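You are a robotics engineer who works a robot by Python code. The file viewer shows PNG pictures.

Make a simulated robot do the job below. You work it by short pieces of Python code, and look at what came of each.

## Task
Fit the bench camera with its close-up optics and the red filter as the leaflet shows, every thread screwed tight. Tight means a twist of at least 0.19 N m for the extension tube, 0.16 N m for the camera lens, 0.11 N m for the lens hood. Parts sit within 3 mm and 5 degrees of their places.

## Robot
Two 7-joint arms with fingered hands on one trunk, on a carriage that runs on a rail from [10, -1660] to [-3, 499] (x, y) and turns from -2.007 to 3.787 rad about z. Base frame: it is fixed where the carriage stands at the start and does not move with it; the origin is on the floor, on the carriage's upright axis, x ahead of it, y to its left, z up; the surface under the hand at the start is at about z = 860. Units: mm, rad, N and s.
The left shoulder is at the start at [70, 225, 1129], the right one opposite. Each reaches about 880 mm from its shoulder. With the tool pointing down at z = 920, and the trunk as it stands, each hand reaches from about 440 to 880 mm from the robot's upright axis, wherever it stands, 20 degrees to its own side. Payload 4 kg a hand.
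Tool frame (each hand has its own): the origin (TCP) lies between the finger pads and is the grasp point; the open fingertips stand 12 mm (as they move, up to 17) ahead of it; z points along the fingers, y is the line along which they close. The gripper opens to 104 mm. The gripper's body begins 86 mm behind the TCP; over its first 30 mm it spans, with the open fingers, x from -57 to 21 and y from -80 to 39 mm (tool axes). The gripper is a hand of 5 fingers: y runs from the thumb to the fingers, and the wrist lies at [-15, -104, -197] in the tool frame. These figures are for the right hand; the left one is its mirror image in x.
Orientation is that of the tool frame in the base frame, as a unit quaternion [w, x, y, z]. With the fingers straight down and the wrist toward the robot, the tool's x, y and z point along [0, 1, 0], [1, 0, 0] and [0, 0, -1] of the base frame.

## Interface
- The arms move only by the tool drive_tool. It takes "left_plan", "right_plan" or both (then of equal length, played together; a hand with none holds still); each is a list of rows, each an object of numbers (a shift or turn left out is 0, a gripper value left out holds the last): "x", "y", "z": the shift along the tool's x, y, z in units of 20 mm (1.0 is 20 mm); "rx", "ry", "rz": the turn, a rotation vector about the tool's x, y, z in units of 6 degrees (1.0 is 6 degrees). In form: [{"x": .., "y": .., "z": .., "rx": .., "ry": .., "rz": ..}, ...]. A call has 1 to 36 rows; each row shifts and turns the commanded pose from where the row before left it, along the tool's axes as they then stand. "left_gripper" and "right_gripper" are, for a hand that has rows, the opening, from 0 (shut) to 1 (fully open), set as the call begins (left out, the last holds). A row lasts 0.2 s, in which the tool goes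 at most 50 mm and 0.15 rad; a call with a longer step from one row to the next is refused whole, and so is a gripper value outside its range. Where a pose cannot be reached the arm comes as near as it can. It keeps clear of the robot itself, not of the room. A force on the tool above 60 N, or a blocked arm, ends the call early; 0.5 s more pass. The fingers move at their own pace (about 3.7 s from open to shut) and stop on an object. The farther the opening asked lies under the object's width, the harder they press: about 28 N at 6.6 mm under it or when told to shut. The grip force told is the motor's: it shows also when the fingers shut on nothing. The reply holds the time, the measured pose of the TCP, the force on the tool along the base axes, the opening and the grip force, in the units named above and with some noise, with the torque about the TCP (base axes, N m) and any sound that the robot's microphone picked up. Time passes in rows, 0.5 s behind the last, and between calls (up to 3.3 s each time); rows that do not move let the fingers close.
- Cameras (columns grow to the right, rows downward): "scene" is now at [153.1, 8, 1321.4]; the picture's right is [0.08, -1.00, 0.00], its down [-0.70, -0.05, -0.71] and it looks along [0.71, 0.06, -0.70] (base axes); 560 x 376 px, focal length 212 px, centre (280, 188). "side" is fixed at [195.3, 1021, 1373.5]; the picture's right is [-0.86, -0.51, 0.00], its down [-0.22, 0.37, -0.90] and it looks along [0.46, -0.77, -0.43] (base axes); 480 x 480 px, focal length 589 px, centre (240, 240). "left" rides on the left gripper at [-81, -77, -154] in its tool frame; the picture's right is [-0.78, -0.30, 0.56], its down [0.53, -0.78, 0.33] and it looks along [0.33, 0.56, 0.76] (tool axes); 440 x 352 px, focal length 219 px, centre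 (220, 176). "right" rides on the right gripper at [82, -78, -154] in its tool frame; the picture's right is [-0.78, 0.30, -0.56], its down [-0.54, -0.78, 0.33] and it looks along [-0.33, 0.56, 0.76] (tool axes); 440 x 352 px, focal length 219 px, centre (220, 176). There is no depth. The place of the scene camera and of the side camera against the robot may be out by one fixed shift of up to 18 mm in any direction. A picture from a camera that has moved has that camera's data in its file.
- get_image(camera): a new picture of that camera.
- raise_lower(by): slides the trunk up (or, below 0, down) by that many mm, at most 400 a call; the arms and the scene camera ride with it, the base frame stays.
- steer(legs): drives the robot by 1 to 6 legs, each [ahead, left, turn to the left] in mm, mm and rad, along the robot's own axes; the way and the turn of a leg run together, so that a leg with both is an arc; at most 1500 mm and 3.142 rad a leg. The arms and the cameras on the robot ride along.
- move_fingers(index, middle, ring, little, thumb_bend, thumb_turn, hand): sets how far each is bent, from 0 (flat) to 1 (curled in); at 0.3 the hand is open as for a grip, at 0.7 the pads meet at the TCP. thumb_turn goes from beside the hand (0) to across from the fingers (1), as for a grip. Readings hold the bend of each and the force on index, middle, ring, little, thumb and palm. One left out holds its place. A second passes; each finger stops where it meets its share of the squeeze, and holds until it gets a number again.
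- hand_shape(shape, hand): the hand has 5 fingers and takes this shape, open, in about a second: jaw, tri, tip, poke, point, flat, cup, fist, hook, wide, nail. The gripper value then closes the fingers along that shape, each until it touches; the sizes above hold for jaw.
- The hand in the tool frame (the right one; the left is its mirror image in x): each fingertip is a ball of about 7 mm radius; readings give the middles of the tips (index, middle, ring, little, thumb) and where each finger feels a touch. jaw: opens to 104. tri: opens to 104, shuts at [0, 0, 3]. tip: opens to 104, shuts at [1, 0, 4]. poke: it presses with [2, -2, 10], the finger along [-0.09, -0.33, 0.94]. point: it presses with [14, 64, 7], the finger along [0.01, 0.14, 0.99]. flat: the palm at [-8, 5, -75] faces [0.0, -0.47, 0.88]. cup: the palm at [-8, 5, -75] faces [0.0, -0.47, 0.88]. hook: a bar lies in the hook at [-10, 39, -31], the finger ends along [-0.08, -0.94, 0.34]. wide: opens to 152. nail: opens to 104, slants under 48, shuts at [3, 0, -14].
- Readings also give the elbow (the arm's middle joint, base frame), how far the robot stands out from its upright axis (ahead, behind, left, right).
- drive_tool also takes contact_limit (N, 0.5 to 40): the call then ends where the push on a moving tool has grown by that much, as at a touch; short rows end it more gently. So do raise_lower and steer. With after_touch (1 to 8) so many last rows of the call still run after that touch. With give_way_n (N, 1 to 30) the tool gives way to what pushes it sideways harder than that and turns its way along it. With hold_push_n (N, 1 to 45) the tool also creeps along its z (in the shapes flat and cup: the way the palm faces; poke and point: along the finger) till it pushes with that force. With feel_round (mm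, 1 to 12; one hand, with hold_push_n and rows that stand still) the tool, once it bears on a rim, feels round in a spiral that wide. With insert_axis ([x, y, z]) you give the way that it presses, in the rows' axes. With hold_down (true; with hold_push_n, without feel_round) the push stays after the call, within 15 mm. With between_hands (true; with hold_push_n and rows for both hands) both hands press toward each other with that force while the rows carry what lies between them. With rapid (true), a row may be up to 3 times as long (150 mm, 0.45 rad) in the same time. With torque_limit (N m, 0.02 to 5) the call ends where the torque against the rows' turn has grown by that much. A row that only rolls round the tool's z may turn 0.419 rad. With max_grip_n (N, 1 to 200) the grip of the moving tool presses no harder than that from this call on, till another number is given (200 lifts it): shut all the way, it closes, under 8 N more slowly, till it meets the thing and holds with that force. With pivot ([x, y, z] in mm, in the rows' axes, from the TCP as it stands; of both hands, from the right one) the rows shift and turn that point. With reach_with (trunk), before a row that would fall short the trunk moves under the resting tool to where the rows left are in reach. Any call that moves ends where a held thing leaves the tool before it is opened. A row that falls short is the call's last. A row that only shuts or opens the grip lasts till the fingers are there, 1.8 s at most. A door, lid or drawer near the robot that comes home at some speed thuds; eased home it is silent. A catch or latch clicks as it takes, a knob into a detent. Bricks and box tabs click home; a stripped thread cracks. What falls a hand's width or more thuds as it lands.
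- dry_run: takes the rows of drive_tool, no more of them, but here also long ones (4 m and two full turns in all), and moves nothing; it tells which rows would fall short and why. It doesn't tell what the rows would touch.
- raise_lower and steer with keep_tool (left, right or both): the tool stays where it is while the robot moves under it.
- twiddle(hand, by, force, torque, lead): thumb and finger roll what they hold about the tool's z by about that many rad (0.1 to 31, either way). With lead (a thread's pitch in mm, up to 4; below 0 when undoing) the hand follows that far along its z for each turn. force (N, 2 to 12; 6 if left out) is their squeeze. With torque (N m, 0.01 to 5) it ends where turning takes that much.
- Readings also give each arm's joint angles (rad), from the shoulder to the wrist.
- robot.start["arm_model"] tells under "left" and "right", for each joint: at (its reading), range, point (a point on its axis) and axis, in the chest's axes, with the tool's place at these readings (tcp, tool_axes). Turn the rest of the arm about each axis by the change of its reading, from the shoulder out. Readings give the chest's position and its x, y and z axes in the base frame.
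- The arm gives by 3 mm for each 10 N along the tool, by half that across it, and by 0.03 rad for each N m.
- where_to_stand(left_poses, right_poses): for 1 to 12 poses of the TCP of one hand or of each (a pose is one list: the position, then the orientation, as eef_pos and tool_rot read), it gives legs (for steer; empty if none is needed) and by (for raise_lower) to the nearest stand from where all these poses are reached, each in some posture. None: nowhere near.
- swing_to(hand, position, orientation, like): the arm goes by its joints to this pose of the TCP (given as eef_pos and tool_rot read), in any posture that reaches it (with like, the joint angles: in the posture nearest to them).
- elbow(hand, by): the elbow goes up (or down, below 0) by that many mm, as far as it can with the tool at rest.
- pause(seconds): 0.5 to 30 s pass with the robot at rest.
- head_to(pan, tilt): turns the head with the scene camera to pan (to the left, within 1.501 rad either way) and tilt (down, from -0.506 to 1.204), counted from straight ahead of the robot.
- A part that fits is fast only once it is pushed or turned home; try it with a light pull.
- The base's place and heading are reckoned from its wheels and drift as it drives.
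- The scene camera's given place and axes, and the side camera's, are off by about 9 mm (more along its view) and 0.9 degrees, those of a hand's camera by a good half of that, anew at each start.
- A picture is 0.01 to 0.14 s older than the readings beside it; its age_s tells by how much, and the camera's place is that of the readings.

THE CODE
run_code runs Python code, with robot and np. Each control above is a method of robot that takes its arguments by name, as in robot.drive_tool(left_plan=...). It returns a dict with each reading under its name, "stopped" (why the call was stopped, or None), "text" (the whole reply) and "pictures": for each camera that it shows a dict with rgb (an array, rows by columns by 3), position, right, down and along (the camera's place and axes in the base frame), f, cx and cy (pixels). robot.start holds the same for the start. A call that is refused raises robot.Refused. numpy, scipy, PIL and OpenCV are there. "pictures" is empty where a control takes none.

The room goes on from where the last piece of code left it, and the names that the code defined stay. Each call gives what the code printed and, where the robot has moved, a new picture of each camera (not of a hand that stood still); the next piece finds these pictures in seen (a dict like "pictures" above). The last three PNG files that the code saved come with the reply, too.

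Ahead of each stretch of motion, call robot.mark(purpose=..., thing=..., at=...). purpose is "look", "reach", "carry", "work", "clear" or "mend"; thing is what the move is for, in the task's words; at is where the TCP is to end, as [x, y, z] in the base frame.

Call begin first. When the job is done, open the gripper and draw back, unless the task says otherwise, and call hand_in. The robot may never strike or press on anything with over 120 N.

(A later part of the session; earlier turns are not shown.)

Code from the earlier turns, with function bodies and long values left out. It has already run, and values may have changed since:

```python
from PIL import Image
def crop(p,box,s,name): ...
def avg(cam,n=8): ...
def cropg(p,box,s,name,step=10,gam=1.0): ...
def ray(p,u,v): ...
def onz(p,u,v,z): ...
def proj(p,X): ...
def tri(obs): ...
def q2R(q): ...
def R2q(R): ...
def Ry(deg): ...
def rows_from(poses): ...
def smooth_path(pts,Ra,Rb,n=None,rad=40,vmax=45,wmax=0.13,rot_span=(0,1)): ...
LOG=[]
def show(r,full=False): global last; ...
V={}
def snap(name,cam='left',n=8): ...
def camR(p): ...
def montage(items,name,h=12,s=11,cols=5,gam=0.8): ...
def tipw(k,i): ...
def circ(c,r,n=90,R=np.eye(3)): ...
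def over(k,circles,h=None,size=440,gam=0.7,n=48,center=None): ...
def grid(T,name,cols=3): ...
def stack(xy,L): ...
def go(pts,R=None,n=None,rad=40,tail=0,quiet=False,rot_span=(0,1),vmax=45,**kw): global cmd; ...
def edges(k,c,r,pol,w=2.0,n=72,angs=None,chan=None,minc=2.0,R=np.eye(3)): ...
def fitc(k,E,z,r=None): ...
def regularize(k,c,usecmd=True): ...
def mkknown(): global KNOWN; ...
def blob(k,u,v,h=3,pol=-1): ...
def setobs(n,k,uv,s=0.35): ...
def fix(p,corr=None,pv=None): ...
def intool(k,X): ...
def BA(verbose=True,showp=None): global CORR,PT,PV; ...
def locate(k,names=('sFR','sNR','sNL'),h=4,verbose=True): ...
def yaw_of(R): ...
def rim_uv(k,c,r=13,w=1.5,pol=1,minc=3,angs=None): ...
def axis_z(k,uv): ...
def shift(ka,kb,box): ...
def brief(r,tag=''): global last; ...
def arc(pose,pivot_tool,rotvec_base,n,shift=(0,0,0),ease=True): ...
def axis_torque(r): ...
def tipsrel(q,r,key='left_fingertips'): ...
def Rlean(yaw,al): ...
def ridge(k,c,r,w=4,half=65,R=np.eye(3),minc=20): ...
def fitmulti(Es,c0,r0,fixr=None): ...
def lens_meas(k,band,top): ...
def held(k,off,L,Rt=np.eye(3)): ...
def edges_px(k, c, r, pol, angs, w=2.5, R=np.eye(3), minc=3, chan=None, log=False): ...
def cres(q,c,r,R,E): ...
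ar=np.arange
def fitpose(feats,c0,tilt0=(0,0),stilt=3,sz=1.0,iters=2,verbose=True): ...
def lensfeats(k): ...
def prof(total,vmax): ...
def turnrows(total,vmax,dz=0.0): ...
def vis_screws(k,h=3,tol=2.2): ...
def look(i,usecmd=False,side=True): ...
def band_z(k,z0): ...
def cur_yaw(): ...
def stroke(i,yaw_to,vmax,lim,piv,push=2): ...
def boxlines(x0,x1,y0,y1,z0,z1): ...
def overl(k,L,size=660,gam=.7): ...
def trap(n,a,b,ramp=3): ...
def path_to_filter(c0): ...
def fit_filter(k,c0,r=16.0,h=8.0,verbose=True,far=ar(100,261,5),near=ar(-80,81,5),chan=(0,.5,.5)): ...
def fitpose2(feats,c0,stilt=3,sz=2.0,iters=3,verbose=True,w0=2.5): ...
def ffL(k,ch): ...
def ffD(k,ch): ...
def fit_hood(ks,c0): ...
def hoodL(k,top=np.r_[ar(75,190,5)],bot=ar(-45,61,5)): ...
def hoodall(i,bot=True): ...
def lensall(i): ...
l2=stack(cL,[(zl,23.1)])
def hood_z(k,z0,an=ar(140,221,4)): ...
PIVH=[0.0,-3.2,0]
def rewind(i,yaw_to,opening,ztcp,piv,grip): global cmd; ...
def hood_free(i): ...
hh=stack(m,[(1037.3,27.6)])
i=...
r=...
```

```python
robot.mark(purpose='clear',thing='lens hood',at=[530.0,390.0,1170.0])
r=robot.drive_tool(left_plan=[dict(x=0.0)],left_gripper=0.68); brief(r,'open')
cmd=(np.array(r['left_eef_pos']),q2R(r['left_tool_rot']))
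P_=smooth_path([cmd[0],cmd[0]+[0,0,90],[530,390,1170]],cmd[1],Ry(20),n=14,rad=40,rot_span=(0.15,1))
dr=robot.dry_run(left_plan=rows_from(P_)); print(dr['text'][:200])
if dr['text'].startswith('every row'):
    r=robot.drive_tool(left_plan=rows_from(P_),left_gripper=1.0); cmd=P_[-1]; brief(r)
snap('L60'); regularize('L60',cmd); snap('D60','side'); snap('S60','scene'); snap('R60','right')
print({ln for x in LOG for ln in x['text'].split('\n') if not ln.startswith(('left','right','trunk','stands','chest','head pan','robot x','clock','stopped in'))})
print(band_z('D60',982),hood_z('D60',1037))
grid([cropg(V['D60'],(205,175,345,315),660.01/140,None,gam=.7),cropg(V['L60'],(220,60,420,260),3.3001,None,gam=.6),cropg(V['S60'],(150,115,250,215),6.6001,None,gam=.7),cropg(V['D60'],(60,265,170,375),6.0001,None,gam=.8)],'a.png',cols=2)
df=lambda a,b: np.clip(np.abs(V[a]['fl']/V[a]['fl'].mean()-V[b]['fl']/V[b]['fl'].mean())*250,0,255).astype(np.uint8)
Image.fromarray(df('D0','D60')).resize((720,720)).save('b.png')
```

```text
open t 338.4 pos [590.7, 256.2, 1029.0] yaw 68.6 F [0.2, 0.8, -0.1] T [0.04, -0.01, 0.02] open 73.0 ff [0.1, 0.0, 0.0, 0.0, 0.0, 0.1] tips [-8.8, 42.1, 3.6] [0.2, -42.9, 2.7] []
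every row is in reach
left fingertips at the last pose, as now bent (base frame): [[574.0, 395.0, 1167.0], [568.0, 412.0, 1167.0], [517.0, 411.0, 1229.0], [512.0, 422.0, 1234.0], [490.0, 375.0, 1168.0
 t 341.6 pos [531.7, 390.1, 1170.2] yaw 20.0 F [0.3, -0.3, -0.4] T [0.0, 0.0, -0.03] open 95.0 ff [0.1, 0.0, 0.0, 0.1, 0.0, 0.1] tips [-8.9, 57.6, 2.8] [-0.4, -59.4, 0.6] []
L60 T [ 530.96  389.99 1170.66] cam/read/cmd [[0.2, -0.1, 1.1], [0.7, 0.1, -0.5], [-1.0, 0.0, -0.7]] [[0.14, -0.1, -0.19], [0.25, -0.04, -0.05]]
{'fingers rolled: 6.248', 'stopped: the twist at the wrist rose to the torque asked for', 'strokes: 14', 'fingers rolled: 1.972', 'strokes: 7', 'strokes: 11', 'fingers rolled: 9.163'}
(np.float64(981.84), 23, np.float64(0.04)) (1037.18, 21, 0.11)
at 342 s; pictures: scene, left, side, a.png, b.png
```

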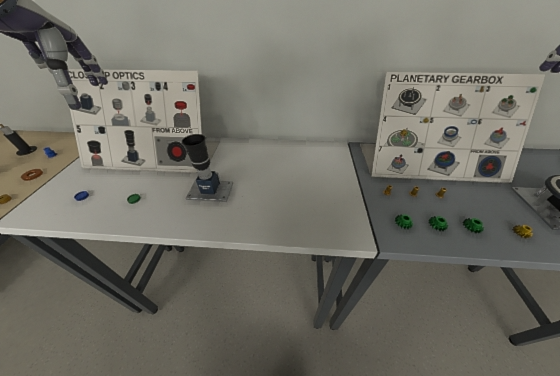

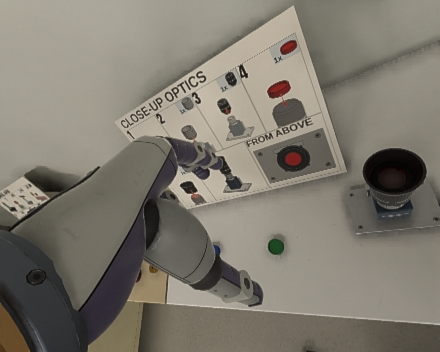

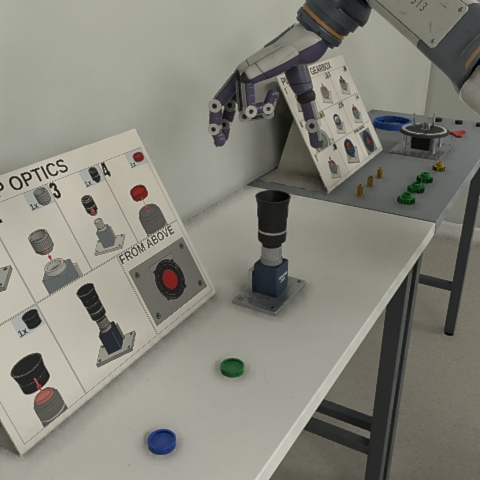

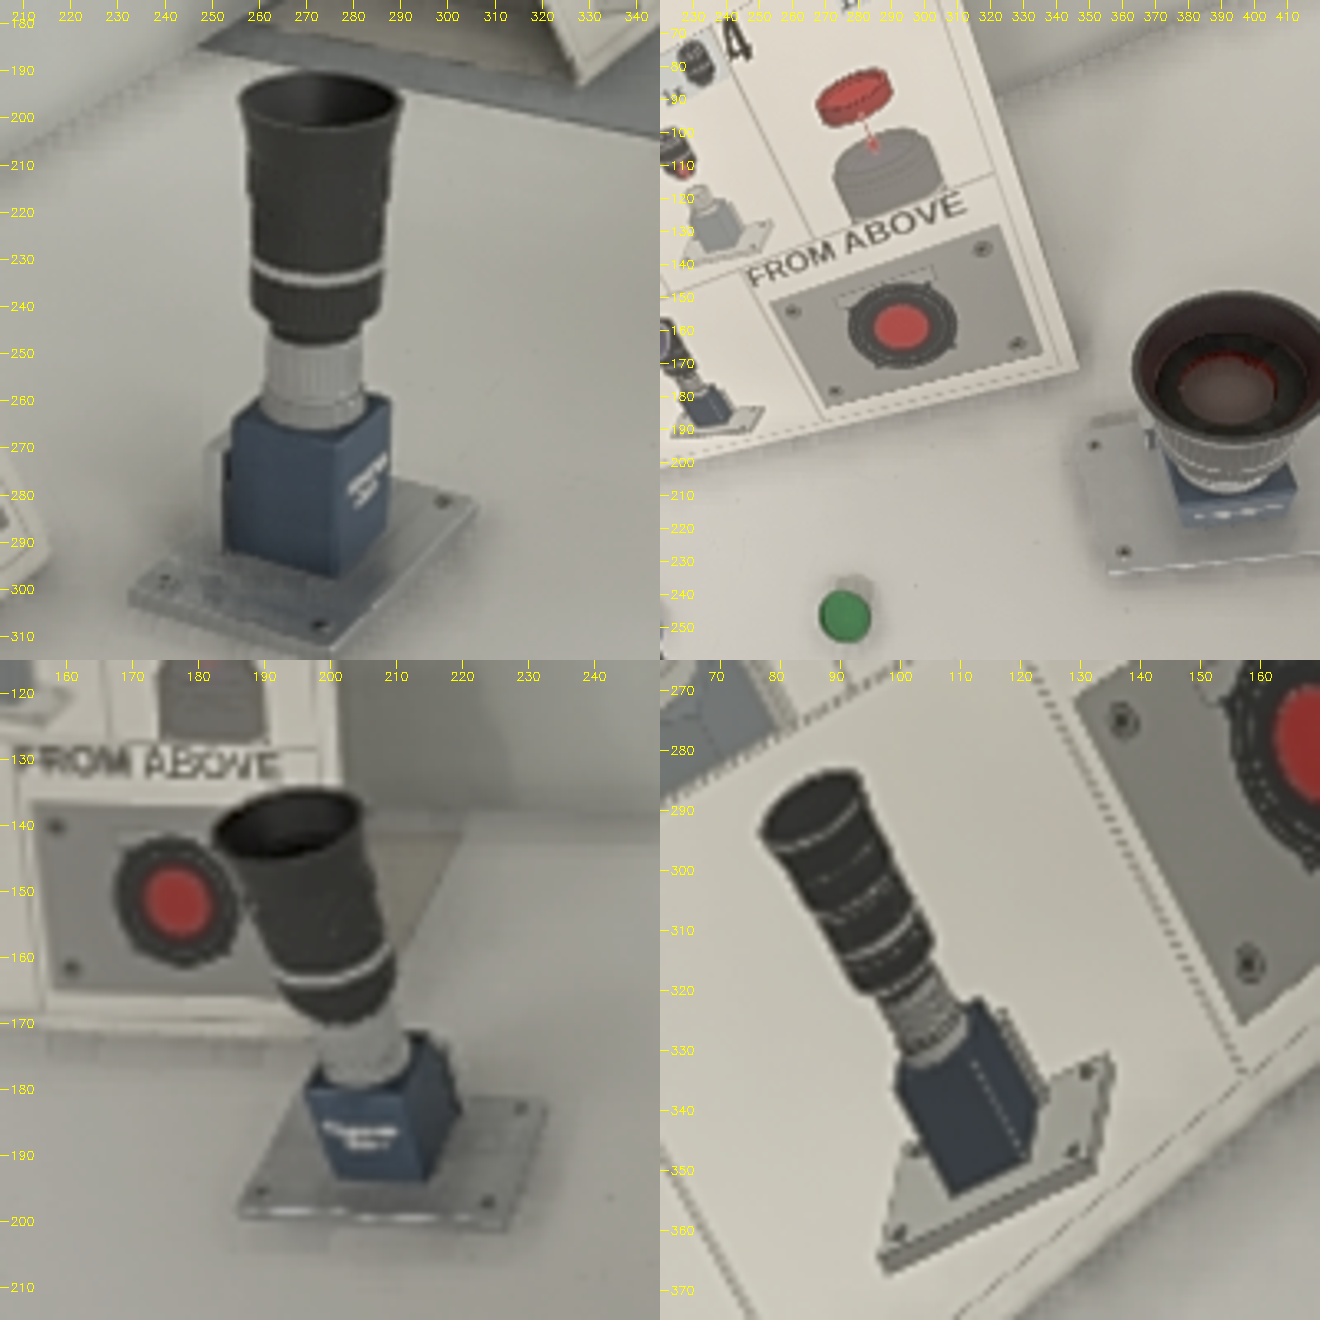

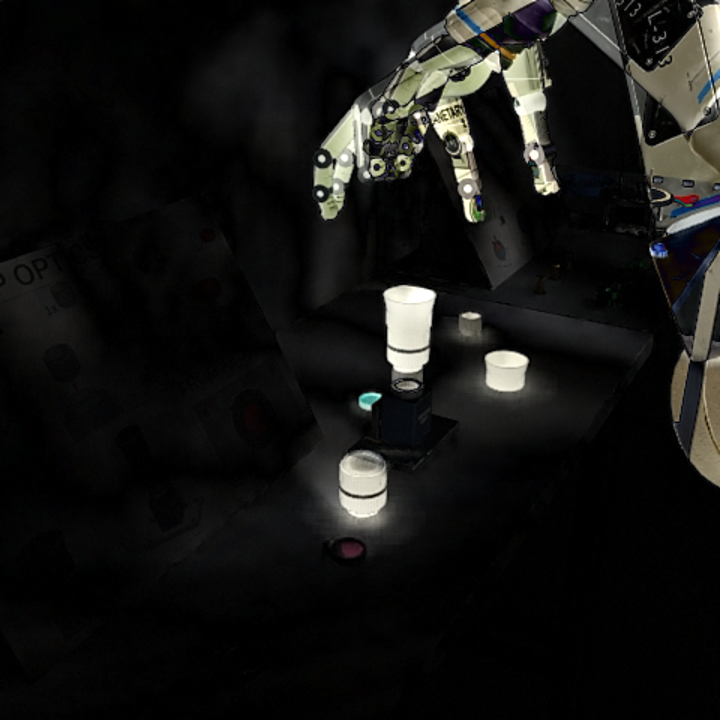

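Request:
hand_in()

```text
Handed in.
```

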